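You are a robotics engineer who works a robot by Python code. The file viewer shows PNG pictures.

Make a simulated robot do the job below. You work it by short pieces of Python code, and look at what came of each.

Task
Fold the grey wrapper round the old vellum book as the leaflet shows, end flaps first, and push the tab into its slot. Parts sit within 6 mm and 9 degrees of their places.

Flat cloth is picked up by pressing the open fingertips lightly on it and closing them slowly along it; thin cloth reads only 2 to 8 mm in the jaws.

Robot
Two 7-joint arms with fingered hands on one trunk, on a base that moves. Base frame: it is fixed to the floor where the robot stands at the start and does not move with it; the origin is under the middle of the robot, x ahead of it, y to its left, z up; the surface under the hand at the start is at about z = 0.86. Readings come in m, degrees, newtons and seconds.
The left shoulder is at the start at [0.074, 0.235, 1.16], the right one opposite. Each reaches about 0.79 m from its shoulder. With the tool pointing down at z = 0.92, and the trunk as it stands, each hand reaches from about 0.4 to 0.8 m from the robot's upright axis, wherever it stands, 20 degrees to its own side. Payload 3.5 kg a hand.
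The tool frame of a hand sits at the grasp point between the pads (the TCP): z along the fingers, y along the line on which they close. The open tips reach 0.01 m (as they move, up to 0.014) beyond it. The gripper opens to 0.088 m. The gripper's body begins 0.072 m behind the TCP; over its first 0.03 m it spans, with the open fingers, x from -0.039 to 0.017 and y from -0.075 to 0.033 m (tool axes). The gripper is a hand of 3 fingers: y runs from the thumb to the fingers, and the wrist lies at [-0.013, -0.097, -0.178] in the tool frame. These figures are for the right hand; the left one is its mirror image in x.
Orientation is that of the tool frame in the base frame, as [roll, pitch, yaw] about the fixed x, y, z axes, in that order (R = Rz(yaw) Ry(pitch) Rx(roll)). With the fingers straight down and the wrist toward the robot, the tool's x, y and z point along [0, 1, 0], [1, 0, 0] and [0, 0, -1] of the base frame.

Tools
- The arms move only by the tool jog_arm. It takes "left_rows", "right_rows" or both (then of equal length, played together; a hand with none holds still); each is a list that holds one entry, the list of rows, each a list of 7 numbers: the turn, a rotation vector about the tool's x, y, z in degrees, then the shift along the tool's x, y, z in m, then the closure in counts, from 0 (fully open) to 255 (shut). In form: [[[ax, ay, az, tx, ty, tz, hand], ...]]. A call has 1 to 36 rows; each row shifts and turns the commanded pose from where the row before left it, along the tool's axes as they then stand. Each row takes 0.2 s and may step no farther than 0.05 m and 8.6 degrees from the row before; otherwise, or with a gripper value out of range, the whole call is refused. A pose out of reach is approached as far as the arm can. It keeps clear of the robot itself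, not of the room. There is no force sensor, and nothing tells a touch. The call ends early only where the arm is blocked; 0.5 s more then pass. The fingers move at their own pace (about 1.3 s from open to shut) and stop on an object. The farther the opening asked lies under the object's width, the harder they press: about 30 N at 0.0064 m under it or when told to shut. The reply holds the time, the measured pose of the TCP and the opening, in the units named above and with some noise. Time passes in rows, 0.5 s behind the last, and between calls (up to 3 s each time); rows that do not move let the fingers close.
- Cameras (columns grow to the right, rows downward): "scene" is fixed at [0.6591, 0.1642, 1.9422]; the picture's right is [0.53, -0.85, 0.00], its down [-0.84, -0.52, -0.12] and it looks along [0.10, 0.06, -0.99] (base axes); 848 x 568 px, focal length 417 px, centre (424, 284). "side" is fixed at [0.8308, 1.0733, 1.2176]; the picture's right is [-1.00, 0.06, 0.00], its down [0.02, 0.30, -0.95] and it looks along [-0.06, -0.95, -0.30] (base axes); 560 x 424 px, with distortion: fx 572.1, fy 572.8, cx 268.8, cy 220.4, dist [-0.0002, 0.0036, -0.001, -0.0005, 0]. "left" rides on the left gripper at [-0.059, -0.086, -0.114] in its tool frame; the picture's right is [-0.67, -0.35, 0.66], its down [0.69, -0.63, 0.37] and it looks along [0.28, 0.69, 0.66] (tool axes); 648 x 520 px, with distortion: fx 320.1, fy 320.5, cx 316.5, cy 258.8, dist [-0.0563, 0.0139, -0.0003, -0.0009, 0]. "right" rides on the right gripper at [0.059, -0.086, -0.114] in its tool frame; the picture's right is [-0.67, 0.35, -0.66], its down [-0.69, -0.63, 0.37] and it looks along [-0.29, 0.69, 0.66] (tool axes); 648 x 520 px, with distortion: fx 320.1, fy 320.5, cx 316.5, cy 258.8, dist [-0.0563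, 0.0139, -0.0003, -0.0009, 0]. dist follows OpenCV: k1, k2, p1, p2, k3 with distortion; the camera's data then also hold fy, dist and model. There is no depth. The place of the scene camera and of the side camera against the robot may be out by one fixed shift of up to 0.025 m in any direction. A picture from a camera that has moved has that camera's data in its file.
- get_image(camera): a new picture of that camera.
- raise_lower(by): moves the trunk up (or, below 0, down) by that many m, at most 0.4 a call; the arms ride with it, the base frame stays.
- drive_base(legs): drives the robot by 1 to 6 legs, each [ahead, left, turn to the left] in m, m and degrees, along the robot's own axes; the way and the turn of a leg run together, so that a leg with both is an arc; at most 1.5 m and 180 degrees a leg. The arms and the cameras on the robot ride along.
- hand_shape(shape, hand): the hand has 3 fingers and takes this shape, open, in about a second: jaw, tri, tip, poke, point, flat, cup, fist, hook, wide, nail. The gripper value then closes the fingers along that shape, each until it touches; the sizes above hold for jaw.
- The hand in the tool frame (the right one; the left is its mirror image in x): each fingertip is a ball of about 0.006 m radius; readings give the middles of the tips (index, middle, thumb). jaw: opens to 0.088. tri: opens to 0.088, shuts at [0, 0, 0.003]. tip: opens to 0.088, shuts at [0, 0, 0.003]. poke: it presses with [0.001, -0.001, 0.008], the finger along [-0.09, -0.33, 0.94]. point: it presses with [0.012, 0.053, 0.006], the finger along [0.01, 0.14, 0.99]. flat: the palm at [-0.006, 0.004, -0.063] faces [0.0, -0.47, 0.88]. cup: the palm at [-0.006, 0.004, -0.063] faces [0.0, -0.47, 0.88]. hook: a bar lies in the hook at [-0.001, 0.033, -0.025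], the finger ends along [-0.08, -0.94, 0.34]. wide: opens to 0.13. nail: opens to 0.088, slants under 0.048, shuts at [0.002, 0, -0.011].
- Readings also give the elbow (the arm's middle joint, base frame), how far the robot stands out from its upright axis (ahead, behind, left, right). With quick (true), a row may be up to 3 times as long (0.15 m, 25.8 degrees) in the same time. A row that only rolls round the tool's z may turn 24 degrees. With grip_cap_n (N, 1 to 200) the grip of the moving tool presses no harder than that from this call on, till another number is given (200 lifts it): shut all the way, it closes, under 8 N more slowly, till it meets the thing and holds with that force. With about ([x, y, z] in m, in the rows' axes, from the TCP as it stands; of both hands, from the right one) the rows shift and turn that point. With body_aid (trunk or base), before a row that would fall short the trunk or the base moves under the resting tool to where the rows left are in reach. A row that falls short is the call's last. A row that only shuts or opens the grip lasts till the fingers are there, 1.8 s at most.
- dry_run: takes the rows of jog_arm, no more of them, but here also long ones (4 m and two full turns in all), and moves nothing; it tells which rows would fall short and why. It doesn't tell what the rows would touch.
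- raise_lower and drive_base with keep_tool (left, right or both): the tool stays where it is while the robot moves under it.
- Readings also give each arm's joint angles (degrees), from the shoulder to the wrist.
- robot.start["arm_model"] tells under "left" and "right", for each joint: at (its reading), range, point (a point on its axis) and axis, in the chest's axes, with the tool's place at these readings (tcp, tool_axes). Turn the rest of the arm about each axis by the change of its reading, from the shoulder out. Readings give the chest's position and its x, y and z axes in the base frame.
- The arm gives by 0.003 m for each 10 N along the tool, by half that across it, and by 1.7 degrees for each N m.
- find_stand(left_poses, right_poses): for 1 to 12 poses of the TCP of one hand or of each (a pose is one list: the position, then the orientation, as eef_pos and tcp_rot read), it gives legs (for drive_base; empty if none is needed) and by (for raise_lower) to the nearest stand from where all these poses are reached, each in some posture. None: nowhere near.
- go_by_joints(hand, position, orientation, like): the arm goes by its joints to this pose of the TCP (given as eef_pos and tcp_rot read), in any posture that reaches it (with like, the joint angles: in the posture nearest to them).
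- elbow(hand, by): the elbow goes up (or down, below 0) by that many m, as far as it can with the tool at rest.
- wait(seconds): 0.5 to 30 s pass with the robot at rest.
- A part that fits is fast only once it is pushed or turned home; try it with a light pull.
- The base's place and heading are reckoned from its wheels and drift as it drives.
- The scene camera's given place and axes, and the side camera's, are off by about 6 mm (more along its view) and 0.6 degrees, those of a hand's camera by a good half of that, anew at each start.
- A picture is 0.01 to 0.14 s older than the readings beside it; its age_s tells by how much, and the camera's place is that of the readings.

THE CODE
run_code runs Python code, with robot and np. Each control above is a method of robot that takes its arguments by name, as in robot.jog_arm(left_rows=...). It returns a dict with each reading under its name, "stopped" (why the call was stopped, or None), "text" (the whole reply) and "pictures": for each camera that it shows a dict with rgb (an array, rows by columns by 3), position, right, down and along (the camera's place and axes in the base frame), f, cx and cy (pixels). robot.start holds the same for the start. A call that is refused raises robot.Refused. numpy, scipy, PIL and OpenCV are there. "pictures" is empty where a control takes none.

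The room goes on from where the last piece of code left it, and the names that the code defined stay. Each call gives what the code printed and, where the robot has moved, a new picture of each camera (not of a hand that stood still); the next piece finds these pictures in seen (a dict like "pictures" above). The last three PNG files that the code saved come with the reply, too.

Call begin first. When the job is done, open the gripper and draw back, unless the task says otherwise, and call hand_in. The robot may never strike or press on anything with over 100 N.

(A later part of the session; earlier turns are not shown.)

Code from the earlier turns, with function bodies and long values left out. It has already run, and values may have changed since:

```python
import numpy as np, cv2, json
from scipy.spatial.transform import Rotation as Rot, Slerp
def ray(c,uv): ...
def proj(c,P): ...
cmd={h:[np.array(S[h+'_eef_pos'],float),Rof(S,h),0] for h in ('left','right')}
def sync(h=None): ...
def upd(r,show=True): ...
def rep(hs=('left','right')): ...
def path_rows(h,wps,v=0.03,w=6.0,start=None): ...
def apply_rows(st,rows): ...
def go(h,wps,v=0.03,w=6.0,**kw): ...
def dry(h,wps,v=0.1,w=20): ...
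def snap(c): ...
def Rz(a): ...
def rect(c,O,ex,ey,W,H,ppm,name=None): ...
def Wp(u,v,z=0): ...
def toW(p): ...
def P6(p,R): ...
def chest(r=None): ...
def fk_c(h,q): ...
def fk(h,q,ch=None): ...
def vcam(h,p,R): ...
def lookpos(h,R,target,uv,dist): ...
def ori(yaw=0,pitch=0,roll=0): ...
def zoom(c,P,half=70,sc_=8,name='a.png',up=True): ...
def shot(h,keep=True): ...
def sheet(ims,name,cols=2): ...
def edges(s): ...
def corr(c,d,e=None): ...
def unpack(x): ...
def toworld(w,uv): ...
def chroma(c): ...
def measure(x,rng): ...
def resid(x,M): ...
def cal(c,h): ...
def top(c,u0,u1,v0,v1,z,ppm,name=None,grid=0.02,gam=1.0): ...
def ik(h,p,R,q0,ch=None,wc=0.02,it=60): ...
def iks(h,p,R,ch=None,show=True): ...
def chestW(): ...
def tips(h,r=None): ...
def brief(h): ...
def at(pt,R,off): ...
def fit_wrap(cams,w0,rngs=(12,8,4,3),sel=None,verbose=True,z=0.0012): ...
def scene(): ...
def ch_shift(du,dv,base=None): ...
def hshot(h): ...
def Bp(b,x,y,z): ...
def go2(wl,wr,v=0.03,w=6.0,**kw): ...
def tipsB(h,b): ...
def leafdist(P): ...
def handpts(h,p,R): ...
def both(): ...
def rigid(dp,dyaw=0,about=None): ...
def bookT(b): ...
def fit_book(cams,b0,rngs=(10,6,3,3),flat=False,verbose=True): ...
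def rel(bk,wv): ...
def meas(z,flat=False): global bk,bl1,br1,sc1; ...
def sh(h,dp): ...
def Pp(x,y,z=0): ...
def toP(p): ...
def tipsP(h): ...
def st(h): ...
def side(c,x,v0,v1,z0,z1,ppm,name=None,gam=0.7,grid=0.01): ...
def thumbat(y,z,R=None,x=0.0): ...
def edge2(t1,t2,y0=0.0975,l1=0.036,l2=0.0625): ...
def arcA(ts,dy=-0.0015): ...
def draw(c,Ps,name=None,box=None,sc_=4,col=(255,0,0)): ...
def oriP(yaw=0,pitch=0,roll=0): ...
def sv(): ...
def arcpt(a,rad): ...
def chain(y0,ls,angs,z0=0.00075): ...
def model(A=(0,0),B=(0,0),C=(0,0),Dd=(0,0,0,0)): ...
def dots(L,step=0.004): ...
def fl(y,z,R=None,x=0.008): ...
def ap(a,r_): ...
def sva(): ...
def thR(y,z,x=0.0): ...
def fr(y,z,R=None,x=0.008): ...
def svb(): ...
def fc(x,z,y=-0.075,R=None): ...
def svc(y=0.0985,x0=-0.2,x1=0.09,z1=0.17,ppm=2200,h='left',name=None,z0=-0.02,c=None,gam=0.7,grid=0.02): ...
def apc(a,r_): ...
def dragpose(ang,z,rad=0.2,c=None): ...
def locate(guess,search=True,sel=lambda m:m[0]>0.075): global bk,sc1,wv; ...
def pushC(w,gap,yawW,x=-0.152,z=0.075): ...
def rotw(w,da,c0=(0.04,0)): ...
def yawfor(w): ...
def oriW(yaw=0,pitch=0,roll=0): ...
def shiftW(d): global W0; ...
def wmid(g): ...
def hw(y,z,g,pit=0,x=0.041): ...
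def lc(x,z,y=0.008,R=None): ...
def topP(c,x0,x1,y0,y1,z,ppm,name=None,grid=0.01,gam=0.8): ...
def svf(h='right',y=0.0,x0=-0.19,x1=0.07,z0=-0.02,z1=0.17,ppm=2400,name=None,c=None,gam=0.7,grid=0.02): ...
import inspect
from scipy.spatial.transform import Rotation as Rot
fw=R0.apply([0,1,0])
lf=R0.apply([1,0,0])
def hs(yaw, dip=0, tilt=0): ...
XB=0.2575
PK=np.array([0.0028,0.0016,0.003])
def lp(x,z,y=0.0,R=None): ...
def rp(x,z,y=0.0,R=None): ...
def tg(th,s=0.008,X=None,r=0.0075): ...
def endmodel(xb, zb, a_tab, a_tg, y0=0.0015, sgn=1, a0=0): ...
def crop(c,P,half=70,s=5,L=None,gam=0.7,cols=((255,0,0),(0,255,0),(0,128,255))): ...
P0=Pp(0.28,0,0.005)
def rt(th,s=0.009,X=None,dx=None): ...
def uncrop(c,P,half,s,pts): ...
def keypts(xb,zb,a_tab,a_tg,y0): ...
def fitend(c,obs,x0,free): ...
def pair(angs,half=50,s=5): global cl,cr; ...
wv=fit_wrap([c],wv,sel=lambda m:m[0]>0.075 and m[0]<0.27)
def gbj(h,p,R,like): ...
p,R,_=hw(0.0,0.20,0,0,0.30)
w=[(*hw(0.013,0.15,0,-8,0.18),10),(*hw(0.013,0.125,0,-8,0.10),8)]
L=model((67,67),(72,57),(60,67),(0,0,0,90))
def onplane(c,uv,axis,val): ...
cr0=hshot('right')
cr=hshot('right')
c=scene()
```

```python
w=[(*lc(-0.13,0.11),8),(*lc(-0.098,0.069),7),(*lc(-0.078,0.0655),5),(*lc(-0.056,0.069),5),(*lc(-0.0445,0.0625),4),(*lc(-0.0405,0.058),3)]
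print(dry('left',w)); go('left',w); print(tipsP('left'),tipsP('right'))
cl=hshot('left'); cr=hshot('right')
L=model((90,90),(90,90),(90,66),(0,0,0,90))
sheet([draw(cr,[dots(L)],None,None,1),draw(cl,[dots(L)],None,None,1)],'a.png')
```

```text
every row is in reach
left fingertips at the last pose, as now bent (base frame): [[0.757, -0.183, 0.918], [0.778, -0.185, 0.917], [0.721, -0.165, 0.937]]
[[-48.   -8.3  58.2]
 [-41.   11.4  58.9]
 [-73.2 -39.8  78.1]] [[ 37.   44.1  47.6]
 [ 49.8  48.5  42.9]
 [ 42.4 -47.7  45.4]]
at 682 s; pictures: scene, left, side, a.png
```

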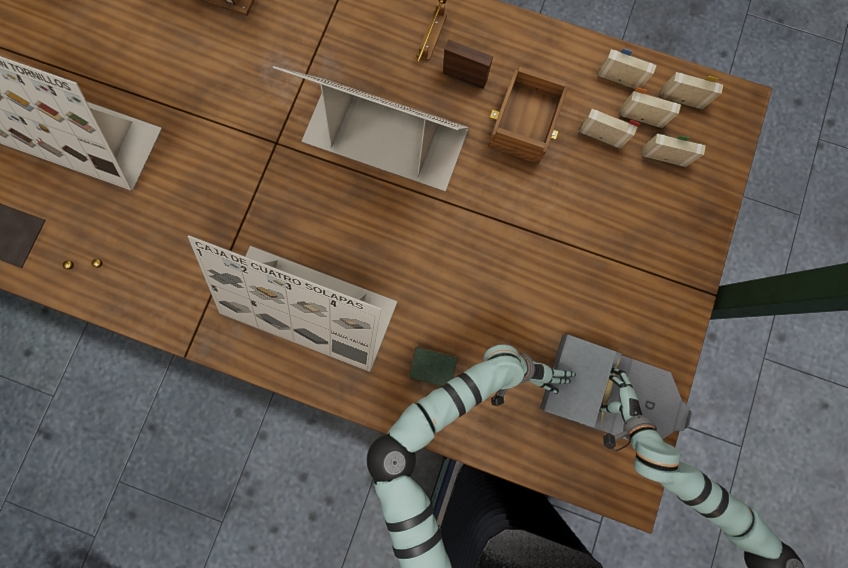

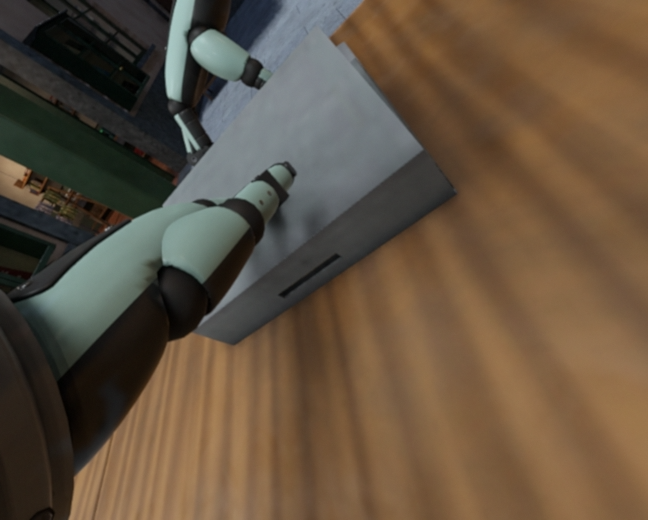

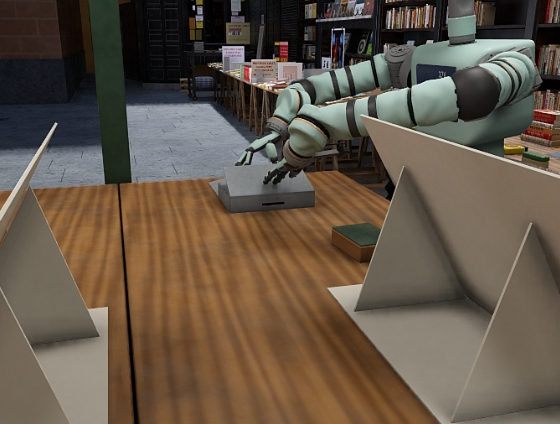

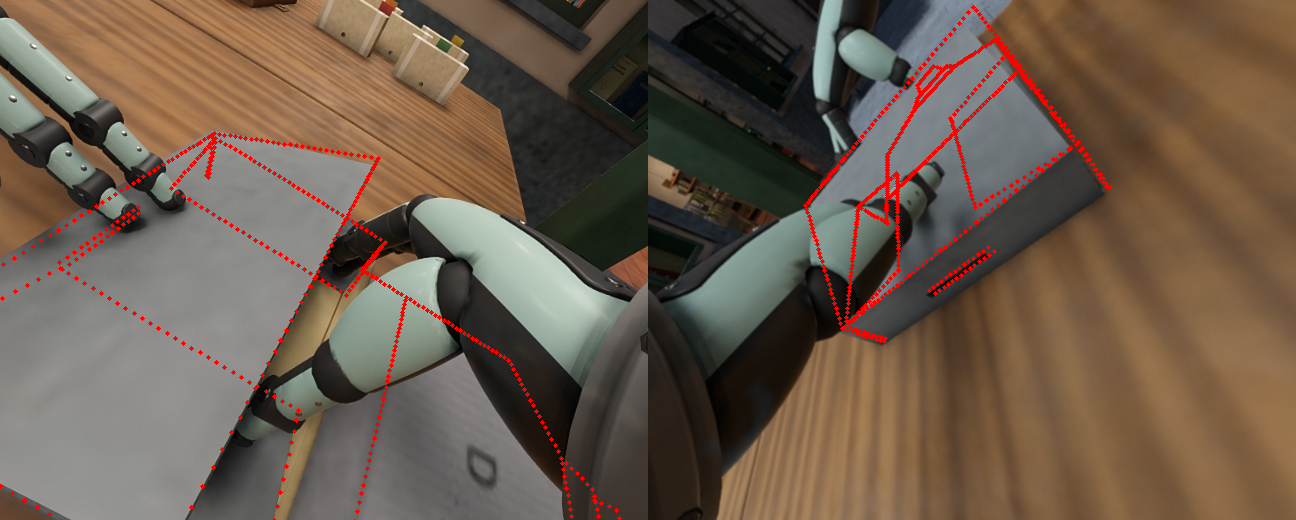

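```python
go('right',[(*hw(-0.002,0.048,92,0,0.049),3),(*hw(-0.002,0.058,92,0,0.078),5),(*hw(0,0.11,92,0,0.13),7)])
go('left',[(*lc(-0.038,0.048),3),(*lc(-0.036,0.037),4)])
print(tipsP('left'),tipsP('right'))
cl=hshot('left'); cr=hshot('right'); c=scene()
L=model((90,90),(90,90),(90,90),(0,0,0,90))
sheet([draw(cr,[dots(L)],None,None,1),draw(cl,[dots(L)],None,None,1)],'a.png')
topP(c,-0.12,0.12,-0.13,0.13,0.038,3500,'b.png',grid=0.02);
print(fit_wrap([c],wv,sel=lambda m:m[0]>0.075 and m[0]<0.27))
```

```text
[[-41.9 -10.4  42.4]
 [-35.5  10.4  42.7]
 [-69.2 -41.   59.3]] [[122.   44.8 112.6]
 [136.7  47.7 106.9]
 [127.3 -49.1 112.2]]
wrap [-113.6 -136.8  -90.2] [65] rms 0.23
[ -0.1136  -0.1368 -90.1728]
at 686 s; pictures: scene, right, left, side, a.png, b.png
```

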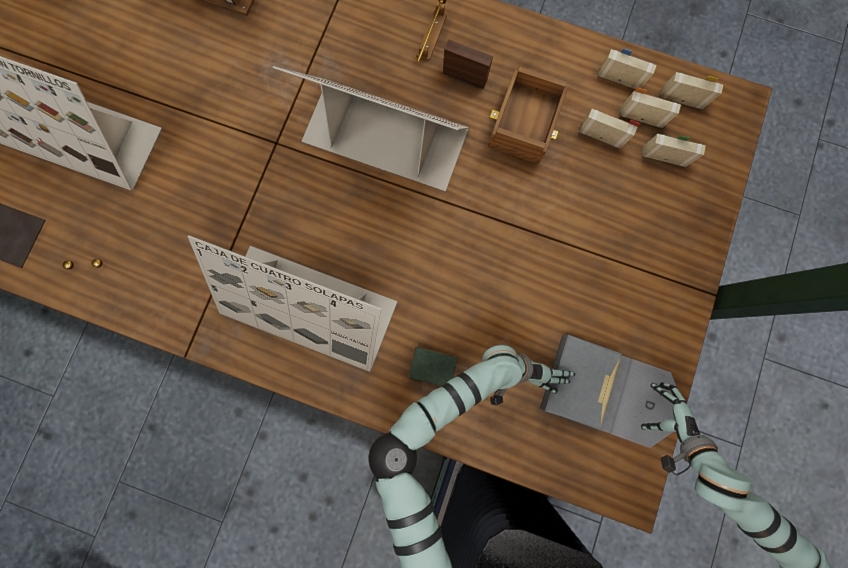

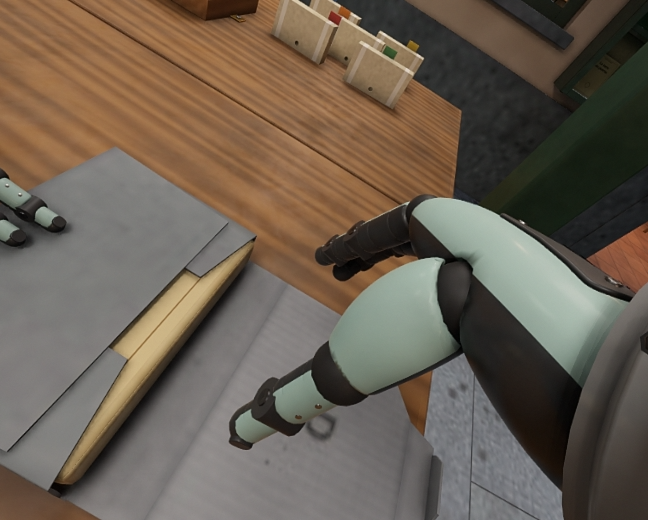

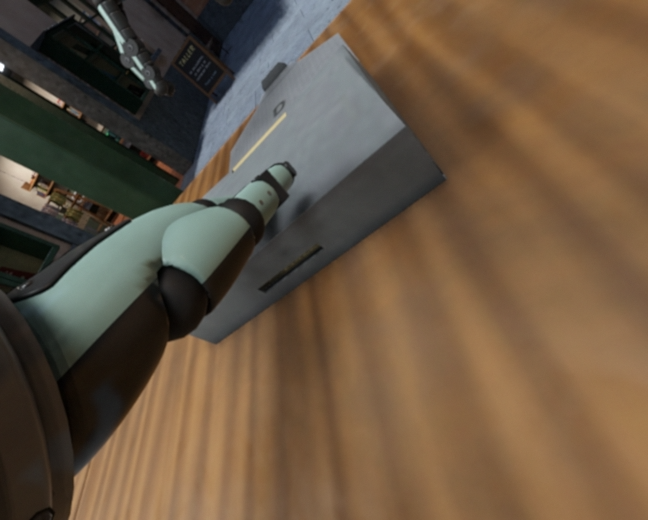

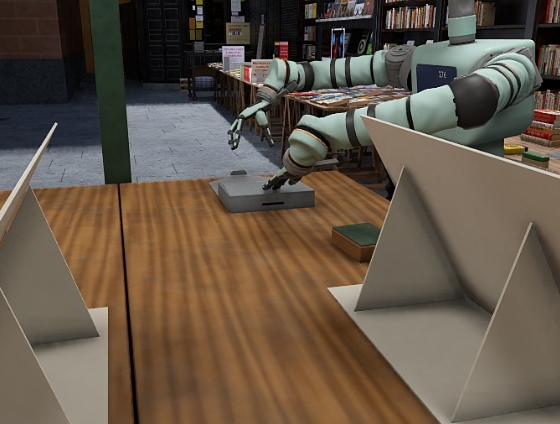

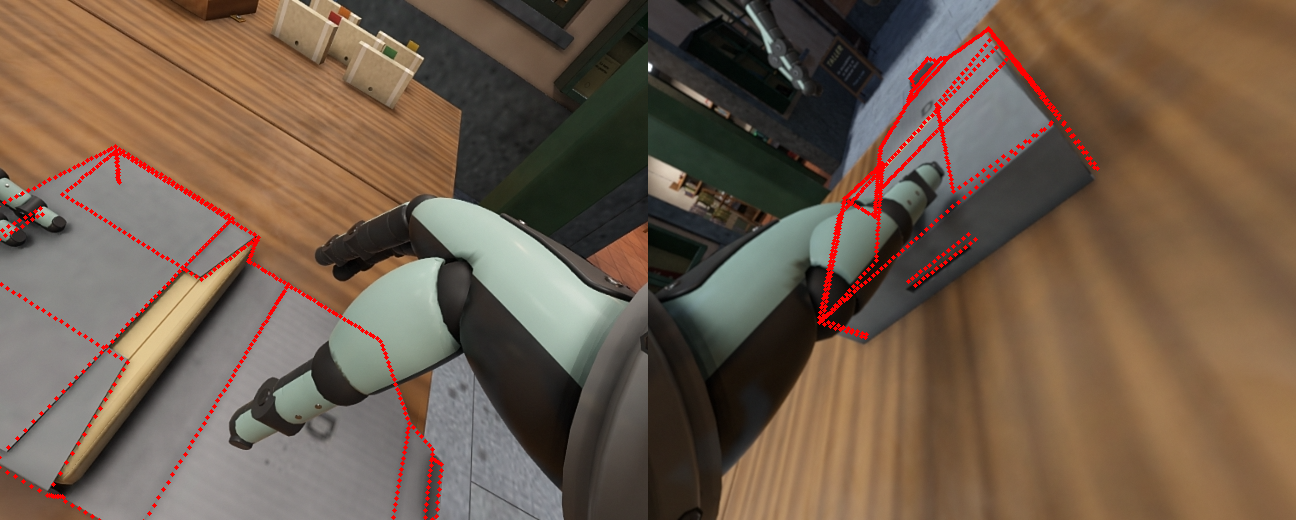

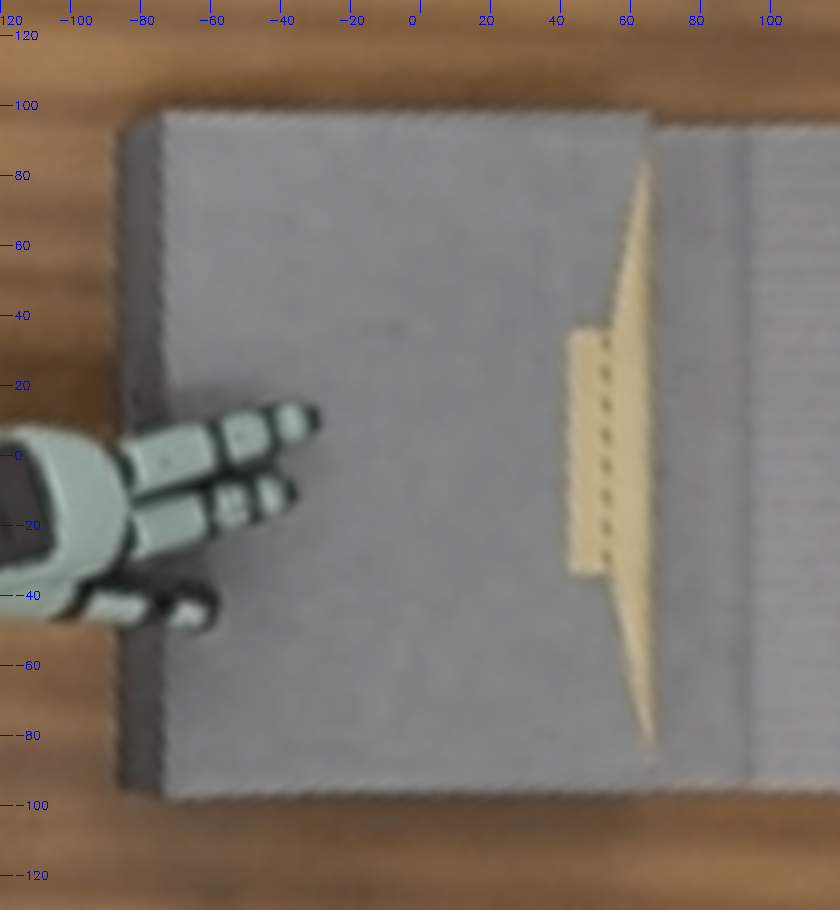

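```python
upd(robot.hand_shape(shape='poke',hand='right'),False); cmd['right'][2]=0
wr=[(*rp(0.27,0.15,0,cmd['right'][1]),8),(*rp(0.37,0.09,-0.012),16),(*rp(0.32,0.01,-0.012),8),(*rp(0.305,-0.011,-0.012),5)]
print(dry('right',wr)); go('right',wr); st('right'); rep(('right',)); print(tipsP('left'))
def dball(T,s,a=None):
    a=min(90,0.58*T) if a is None else a
    A_,T_=np.radians(a),np.radians(T)
    return (0.072+0.0405*np.cos(A_)+s*np.cos(T_)+0.007*np.sin(T_), 0.00075+0.0405*np.sin(A_)+s*np.sin(T_)-0.007*np.cos(T_))
def dpose(T,s,dip,a=None,y=-0.015,tilt=10):
    x,z=dball(T,s,a); return rp(x,z,y,hs(60,dip,tilt))
plan=[(6,0.168,15),(12,0.160,15),(20,0.150,15),(30,0.140,15),(45,0.122,15),(60,0.106,15),(75,0.097,18),(90,0.092,24),(105,0.092,32),(120,0.092,42),(135,0.092,52),(150,0.092,62),(165,0.092,72),(180,0.092,80)]
for T,s,d in plan: print(T,np.round(np.array(dball(T,s))*1000))
print(dry('right',[(*dpose(T,s,d),2) for T,s,d in plan[:11]]))
cr=hshot('right')
sheet([crop(cr,P0,L=[endmodel(XB+0.0005,0.0005,0,90,0.0)],half=70,s=5)],'a.png',cols=1)
```

```text
Traceback (most recent call last):
  File "code122", line 3, in <module>
    print(dry('right',wr)); go('right',wr); st('right'); rep(('right',)); print(tipsP('left'))
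          ~~~^^^^^^^^^^^^
  File "code4", line 33, in dry
    r=robot.dry_run(**{h+'_rows':[rows]}); return r['text']
Refused: the rows must be a list of 1 to 36 entries
at 687 s; pictures: scene, right, side
```

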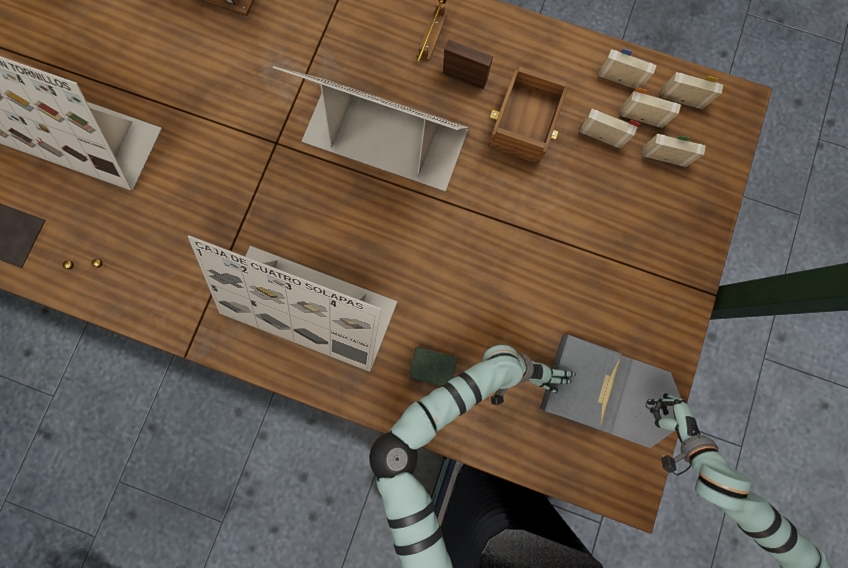

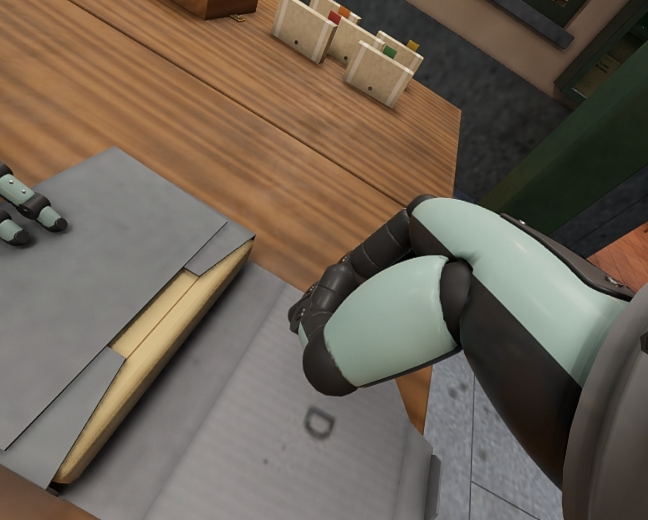

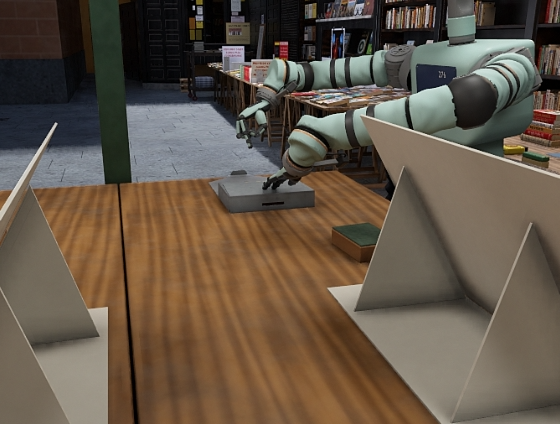

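```python
print(dry('right',wr[:2])); go('right',wr[:2]); print(dry('right',wr[2:])); go('right',wr[2:]); st('right'); rep(('right',)); print(tipsP('left'))
def dball(T,s,a=None):
    a=min(90,0.58*T) if a is None else a
    A_,T_=np.radians(a),np.radians(T)
    return (0.072+0.0405*np.cos(A_)+s*np.cos(T_)+0.007*np.sin(T_), 0.00075+0.0405*np.sin(A_)+s*np.sin(T_)-0.007*np.cos(T_))
def dpose(T,s,dip,a=None,y=-0.015,tilt=10):
    x,z=dball(T,s,a); return rp(x,z,y,hs(60,dip,tilt))
plan=[(6,0.168,15),(12,0.160,15),(20,0.150,15),(30,0.140,15),(45,0.122,15),(60,0.106,15),(75,0.097,18),(90,0.092,24),(105,0.092,32),(120,0.092,42),(135,0.092,52),(150,0.092,62),(165,0.092,72),(180,0.092,80)]
for T,s,d in plan: print(T,np.round(np.array(dball(T,s))*1000))
try: print(dry('right',[(*dpose(T,s,d),2) for T,s,d in plan[:11]]))
except Exception as e: print(e)
cr=hshot('right')
sheet([crop(cr,P0,L=[endmodel(XB+0.0005,0.0005,0,90,0.0)],half=70,s=5)],'a.png',cols=1)
```

```text
every row is in reach
right fingertips at the last pose, as now bent (base frame): [[0.845, -0.589, 0.948], [0.825, -0.628, 0.953], [0.833, -0.619, 0.967]]
every row is in reach
right fingertips at the last pose, as now bent (base frame): [[0.826, -0.526, 0.849], [0.811, -0.565, 0.853], [0.814, -0.557, 0.863]]
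r cmdP [307.3 -15.3 -12.7] err [-0.5  1.9 -0.5] rot [ 0.2 -0.1  0.2] idx [302.6 -15.5 -11.5] thumb [330.3 -34.4   1.8] tool [ 2.4 -1.2  1.9] [  4.9  -3.4 -34. ]
right p [ 0.8259 -0.5279  0.8468] rot [-177.0, -72.3, 68.5] open 0.0001 err mm [-0.9  1.8 -0.5] deg 0.35 q [10.7, 47.5, -18.0, 101.1, 34.4, -13.2, 97.7] elb [0.4351, -0.8085, 0.9282]
t 696.5 base [0.2432, -0.3912, 12.3] chest [0.2518, -0.3886, 1.1446] [0.9662, 0.2126, -0.1455]
[[-39.6  -9.5  47.2]
 [-36.2  11.6  43.4]
 [-67.5 -39.8  61.9]]
6 [280.  14.]
12 [270.  32.]
20 [255.  54.]
30 [235.  77.]
45 [200. 100.]
60 [164. 112.]
75 [133. 121.]
90 [104. 125.]
105 [ 75. 127.]
120 [ 46. 122.]
135 [ 20. 110.]
150 [-2. 93.]
165 [-15.  72.]
180 [-20.  48.]
every row is in reach
right fingertips at the last pose, as now bent (base frame): [[0.762, -0.248, 0.971], [0.744, -0.278, 0.995], [0.746, -0.266, 0.999]]
at 697 s; pictures: scene, right, side, a.png
```

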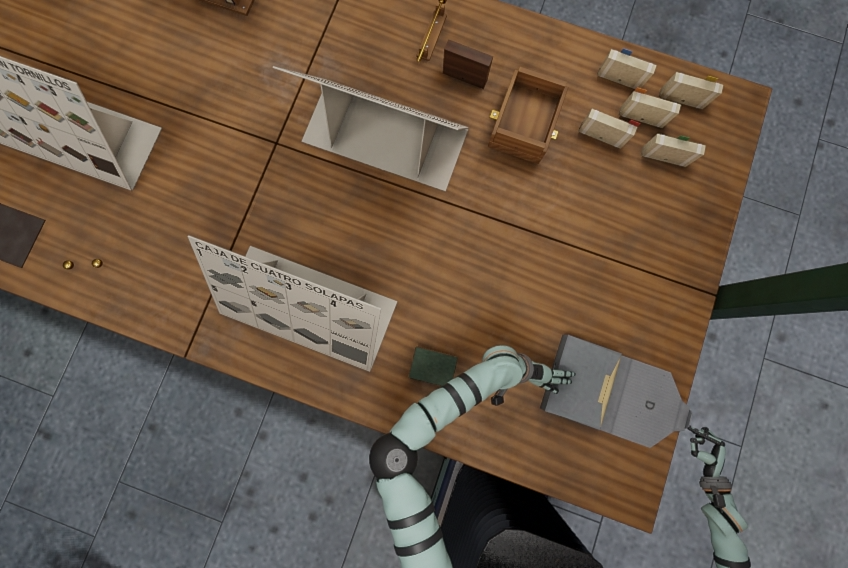

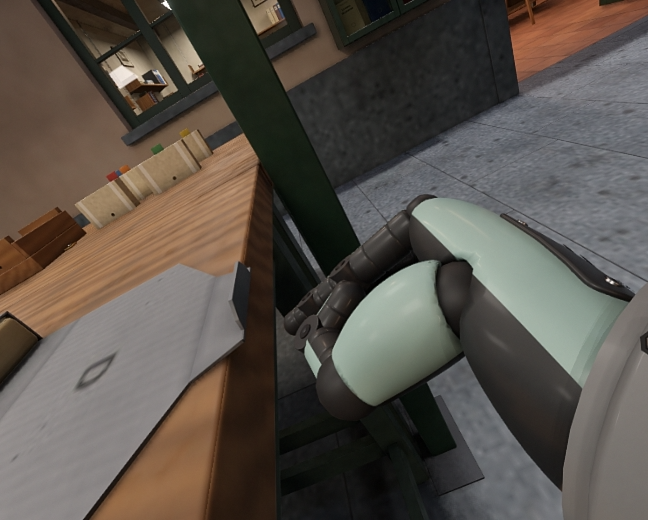

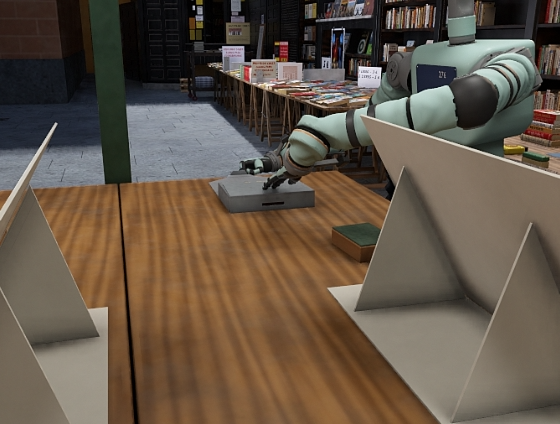

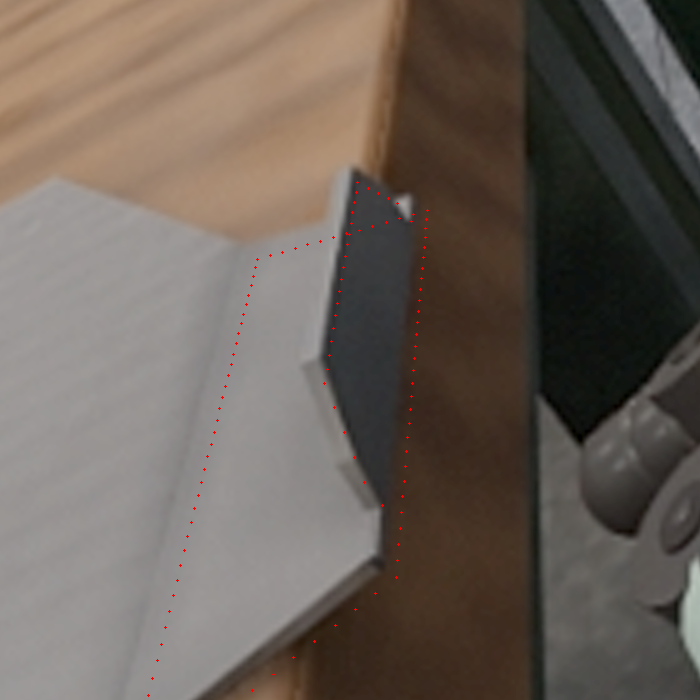

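```python
go('right',[(*rp(0.291,-0.010,-0.010),4),(*rp(0.2858,-0.008,-0.010),3)]); st('right')
cr0=hshot('right')
go('right',[(*rp(0.2855,0.0,-0.010),3),(*rp(0.2835,0.007,-0.010),3),(*rp(0.279,0.015,-0.010),3),(*dpose(12,0.160,15,y=-0.012),4)]); st('right')
cr=hshot('right')
sheet([crop(cr0,P0,half=70,s=5),crop(cr,Pp(0.27,0,0.04),half=70,s=5)],'a.png',cols=2)
```

```text
r cmdP [288.1 -13.3  -9.7] err [0.5 1.1 0.4] rot [ 0.2 -0.1  0.2] idx [284.2 -12.5  -7.6] thumb [311.9 -31.4   5.7] tool [ 2.4 -1.2  1.9] [  4.9  -3.4 -34. ]
r cmdP [272.5 -15.3  30.4] err [-0.2  1.   1.2] rot [ 0.2 -0.1  0.2] idx [270.2 -15.   33. ] thumb [296.4 -34.1  46.6] tool [ 1.7 -0.3  0.9] [  4.9  -3.4 -34. ]
at 702 s; pictures: scene, right, side, a.png
```

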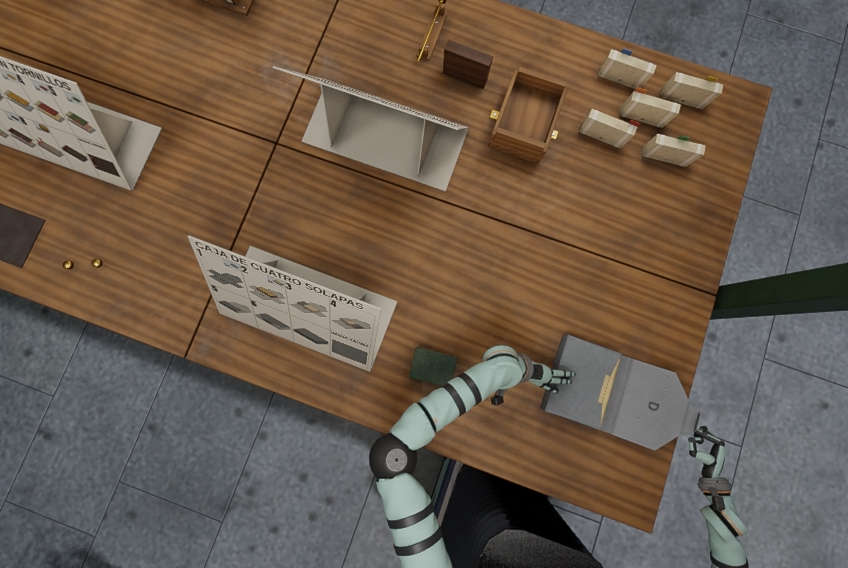

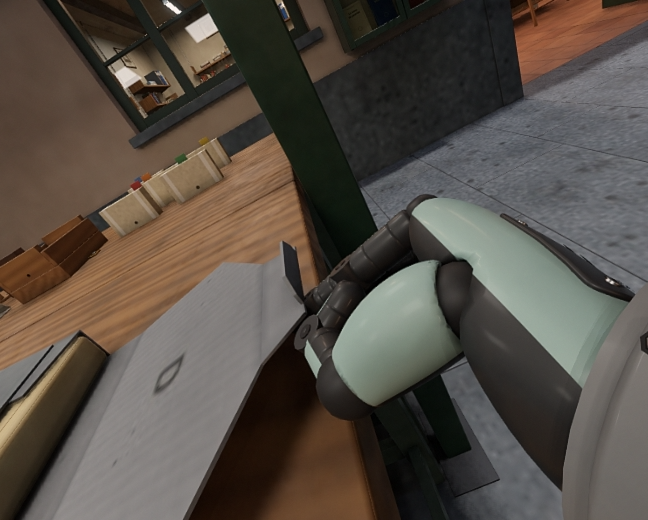

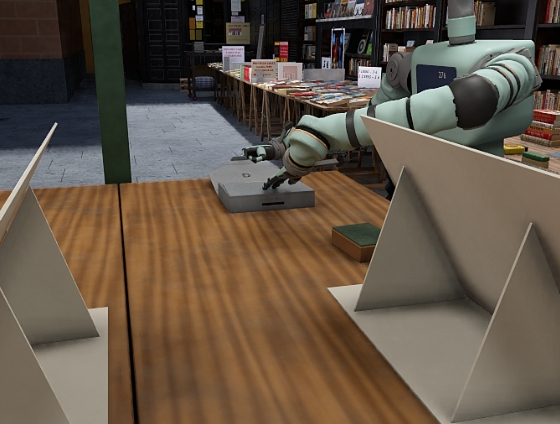

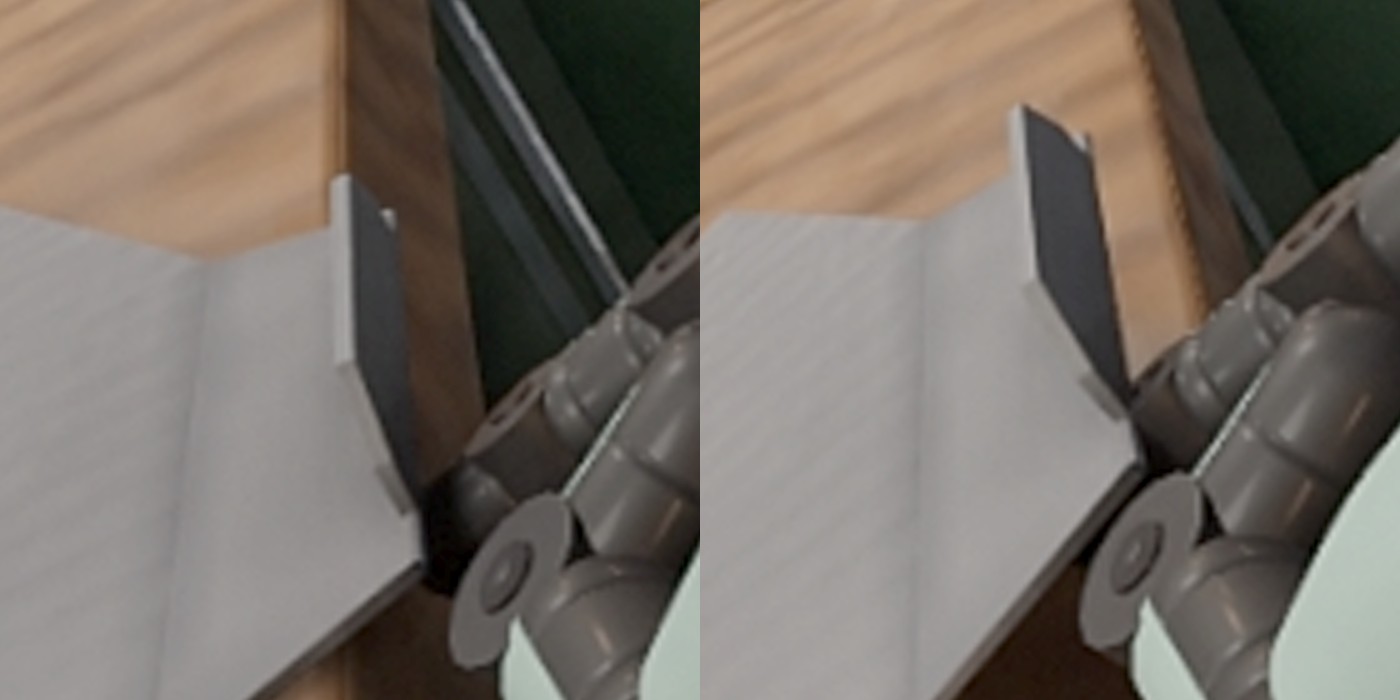

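```python
go('right',[(*dpose(T,s,d),5) for T,s,d in plan[2:6]]); st('right'); rep(('right',)); print(tipsP('left'))
cr=hshot('right'); cl=hshot('left')
L=model((90,90),(90,90),(90,90),(35,25,8,90))
sheet([draw(cr,[dots(L)],None,None,1),draw(cl,[dots(L)],None,None,1)],'a.png')
```

```text
r cmdP [166.7 -18.3 110.4] err [-1.1  0.   1.3] rot [ 0.2 -0.2  0. ] idx [164.5 -16.6 112.5] thumb [192.5 -36.7 127. ] tool [1.8 1.2 2.9] [  5.1  -1.7 -34.3]
right p [ 0.7929 -0.3931  0.9717] rot [-177.2, -72.3, 68.5] open 0.0001 err mm [-1.  -0.2  1.3] deg 0.27 q [22.2, 30.2, -16.7, 122.7, 28.1, -57.8, 118.1] elb [0.4775, -0.7239, 0.8917]
t 706.1 base [0.2432, -0.3912, 12.3] chest [0.2523, -0.3877, 1.1444] [0.9662, 0.2126, -0.1458]
[[-40.5  -9.   45.9]
 [-36.4  12.   42. ]
 [-68.5 -39.3  60.6]]
at 706 s; pictures: scene, right, side, a.png
```

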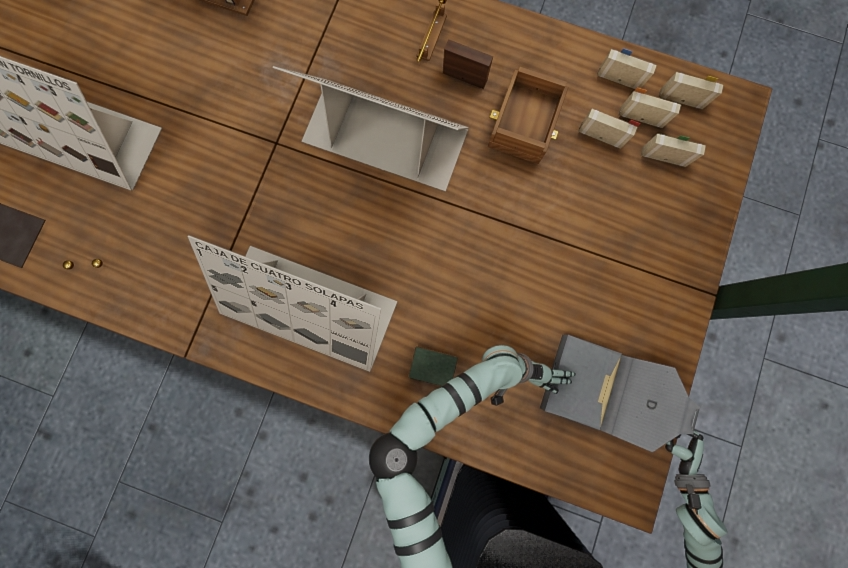

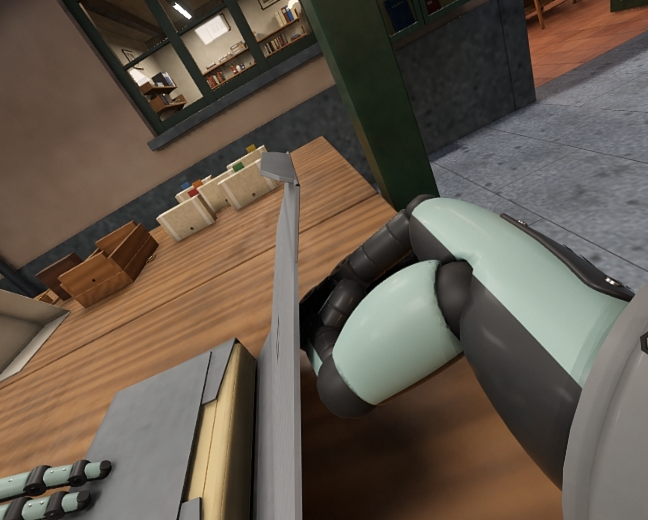

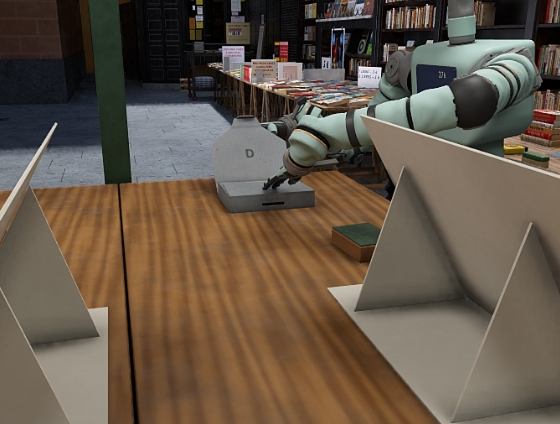

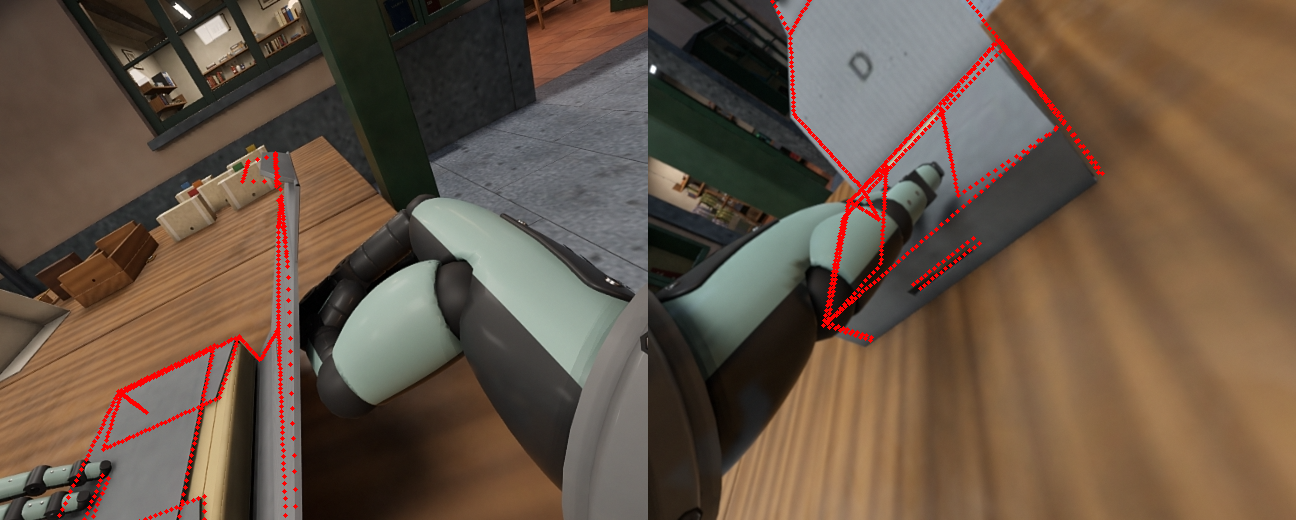

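```python
r=robot.elbow(hand='right',by=0.15); upd(r,False); rep(('right',)); st('right')
w=[(*dpose(T,s,d),5) for T,s,d in plan[6:10]]
print(dry('right',w)); go('right',w); st('right'); rep(('right',)); print(tipsP('left'))
cr=hshot('right'); cl=hshot('left')
L=model((90,90),(90,90),(90,90),(70,50,3,90))
sheet([draw(cr,[dots(L)],None,None,1),draw(cl,[dots(L)],None,None,1)],'a.png')
```

```text
right p [ 0.7932 -0.3914  0.9724] rot [-177.5, -72.3, 68.8] open 0.0001 err mm [-0.7  1.5  2. ] deg 0.3 q [45.6, 62.4, -53.2, 124.2, 8.4, -54.9, 172.5] elb [0.5633, -0.8025, 1.0354]
t 707.5 base [0.2432, -0.3912, 12.3] chest [0.2528, -0.3875, 1.1439] [0.9661, 0.2126, -0.1467]
r cmdP [166.7 -18.3 110.4] err [-0.4  1.6  2. ] rot [ 0.1 -0.3  0.1] idx [163.6 -16.1 114. ] thumb [190.9 -36.1 127.7] tool [2.3 1.5 2. ] [  5.1  -1.7 -34.3]
every row is in reach
right fingertips at the last pose, as now bent (base frame): [[0.769, -0.275, 0.983], [0.751, -0.308, 1.001], [0.754, -0.296, 1.007]]
r cmdP [ 49.  -18.3 121.4] err [0.1 1.4 3.7] rot [ 0.2 -0.1  0.2] idx [ 45.2 -15.7 125.6] thumb [ 64.8 -36.4 151.4] tool [2.4 1.1 2.4] [  5.   -1.7 -35.9]
right p [ 0.7687 -0.2766  0.9851] rot [160.9, -47.2, 88.0] open 0.0001 err mm [-0.2  1.4  3.7] deg 0.23 q [54.6, 31.3, -49.2, 118.3, 28.6, -96.4, 143.4] elb [0.6022, -0.6539, 0.976]
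t 712.0 base [0.2432, -0.3912, 12.3] chest [0.2526, -0.3873, 1.1444] [0.9662, 0.2125, -0.1462]
[[-40.6  -9.3  46.3]
 [-36.3  11.7  42.4]
 [-68.7 -39.5  60.9]]
at 712 s; pictures: scene, right, side, a.png
```

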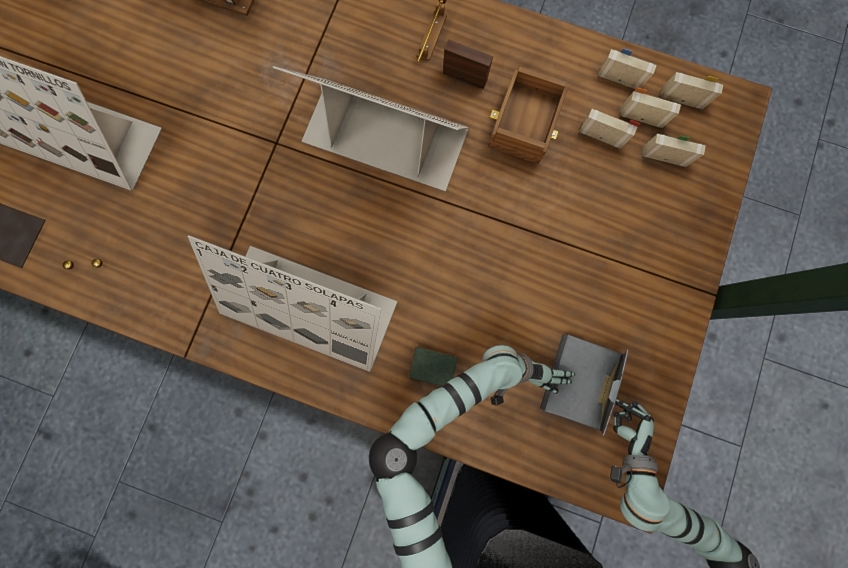

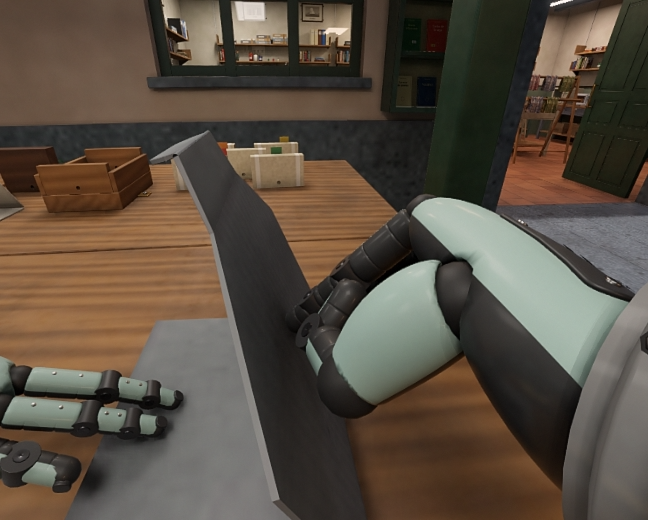

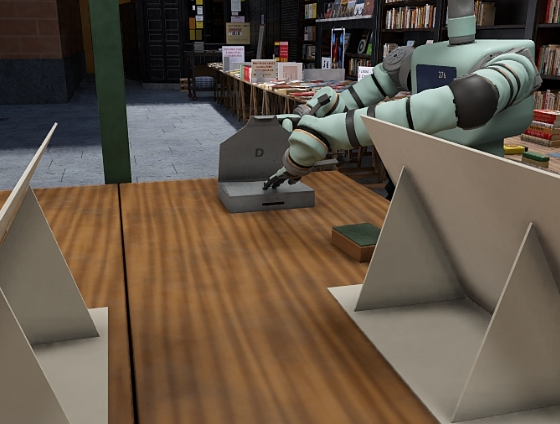

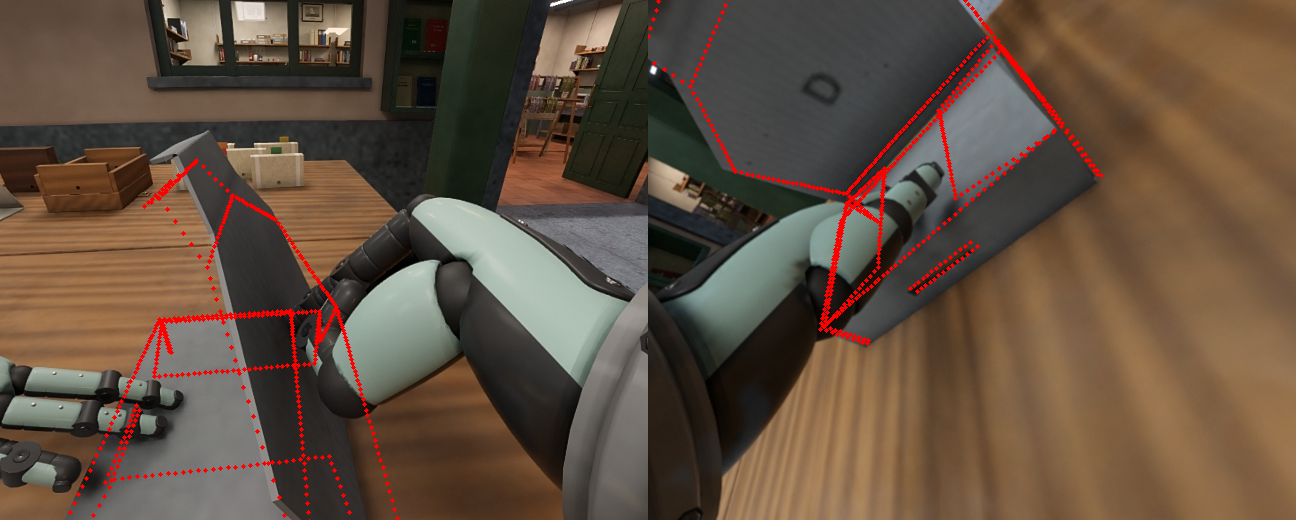

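```python
for R,n in ((hs(60,80,10),'hs80'),(oriW(15,25,8),'15,25,8'),(oriW(25,25,5),'25,25,5'),(oriW(30,30,0),'30,30,0'),(oriW(10,32,5),'10,32,5')):
    p=at(Pp(-0.02,-0.015,0.048),R,PK); cam=toP(p+R.apply([0.059,-0.086,-0.114]))
    fd=R.apply([-0.09,-0.33,0.94])
    vc=vcam('right',p,R)
    print(n,'cam',np.round(cam,3),'finger',np.round([fd@fw,fd@lf,fd[2]],2),'slot px',np.round(np.array(proj(vc,np.array([Pp(-0.075,-0.024,0.015)]))).ravel()[:2]))
    iks('right',p,R)
print({k:v['range'] for k,v in enumerate(robot.start['arm_model']['right']['joints'])} if 'joints' in robot.start['arm_model']['right'] else robot.start['arm_model']['right'].keys())
```

```text
hs80 cam [-0.087 -0.138  0.118] finger [ 0.17  0.05 -0.99] slot px [158. 322.]
   right [  59.    9.  -58.   94.  126.  114. -132.] margin 32 elbow [-0.3698 -0.3944  0.0988] wrist [-0.3041 -0.1208  0.1564]
   right [  50.    1.  -48.   93.    7. -107.  108.] margin 24 elbow [-0.4078 -0.3718  0.0626] wrist [-0.3041 -0.1208  0.1563]
   right [ 128.    2. -132.   93. -151.   78.  -42.] margin 13 elbow [-0.3538 -0.2676  0.3982] wrist [-0.3041 -0.1207  0.1563]
15,25,8 cam [-0.031 -0.151  0.124] finger [ 0.08  0.07 -0.99] slot px [177. 286.]
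   right [ 57.  20. -54. 102.  25. -84.  93.] margin 42 elbow [-0.3668 -0.4573  0.1051] wrist [-0.2803 -0.1904  0.1669]
   right [  59.   22.  -56.  102.  158.   84. -134.] margin 6 elbow [-0.3618 -0.4605  0.1126] wrist [-0.2803 -0.1904  0.1669]
25,25,5 cam [-0.011 -0.153  0.122] finger [ 0.09  0.04 -1.  ] slot px [187. 273.]
   right [ 60.  26. -56. 102.  29. -73.  82.] margin 42 elbow [-0.3584 -0.4788  0.1231] wrist [-0.2678 -0.21    0.1684]
30,30,0 cam [-0.001 -0.159  0.106] finger [ 0.2   0.01 -0.98] slot px [190. 266.]
   right [ 57.  26. -57. 103.  22. -66.  76.] margin 41 elbow [-0.3662 -0.4863  0.1147] wrist [-0.2731 -0.2176  0.1553]
10,32,5 cam [-0.047 -0.158  0.105] finger [ 0.22  0.03 -0.98] slot px [168. 289.]
   right [ 52.  15. -54. 101.  11. -88.  95.] margin 38 elbow [-0.386  -0.4371  0.0794] wrist [-0.301  -0.1712  0.1474]
   right [  60.   20.  -63.  101.  143.   91. -128.] margin 21 elbow [-0.3581 -0.451   0.1158] wrist [-0.3009 -0.1712  0.1474]
dict_keys(['at', 'range', 'point', 'axis', 'slides', 'tcp', 'tool_axes'])
at 712 s; pictures: none, as the robot has not moved
```

```python
RD=oriW(10,25,8)
R_a=cmd['right'][1]
sl=Slerp([0,1],Rot.concatenate([R_a,RD]))
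w=[(*rp(0.028,0.119,-0.015,sl(0.25)),4),(*rp(0.012,0.110,-0.015,sl(0.5)),4),(*rp(-0.001,0.097,-0.015,sl(0.75)),4),(*rp(-0.007,0.089,-0.015,sl(0.85)),3)]
print(dry('right',w)); go('right',w); st('right'); rep(('right',)); print(tipsP('left'))
cr=hshot('right'); cl=hshot('left')
L=model((90,90),(90,90),(90,90),(90,63,3,90))
sheet([draw(cr,[dots(L)],None,None,1),draw(cl,[dots(L)],None,None,1)],'a.png')
```

```text
every row is in reach
right fingertips at the last pose, as now bent (base frame): [[0.759, -0.223, 0.949], [0.744, -0.246, 0.982], [0.743, -0.234, 0.982]]
r cmdP [ -3.5 -17.3  90.3] err [-0.7  1.5  0.7] rot [ 0.  -0.3 -0.1] idx [ -7.1 -13.8  89.2] thumb [ -0.3 -33.7 121. ] tool [1.1 3.1 3.8] [  4.5  -1.7 -33.8]
right p [ 0.7577 -0.2251  0.951 ] rot [154.4, -13.9, 109.2] open 0.0001 err mm [-1.   1.3  0.7] deg 0.31 q [70.3, 28.2, -64.1, 107.9, 36.3, -95.6, 119.5] elb [0.6369, -0.6023, 1.0308]
t 715.5 base [0.2432, -0.3912, 12.3] chest [0.253, -0.3865, 1.1448] [0.9661, 0.2125, -0.1464]
[[-40.7  -9.2  45.9]
 [-36.5  11.8  42. ]
 [-68.7 -39.4  60.6]]
at 715 s; pictures: scene, right, side, a.png
```

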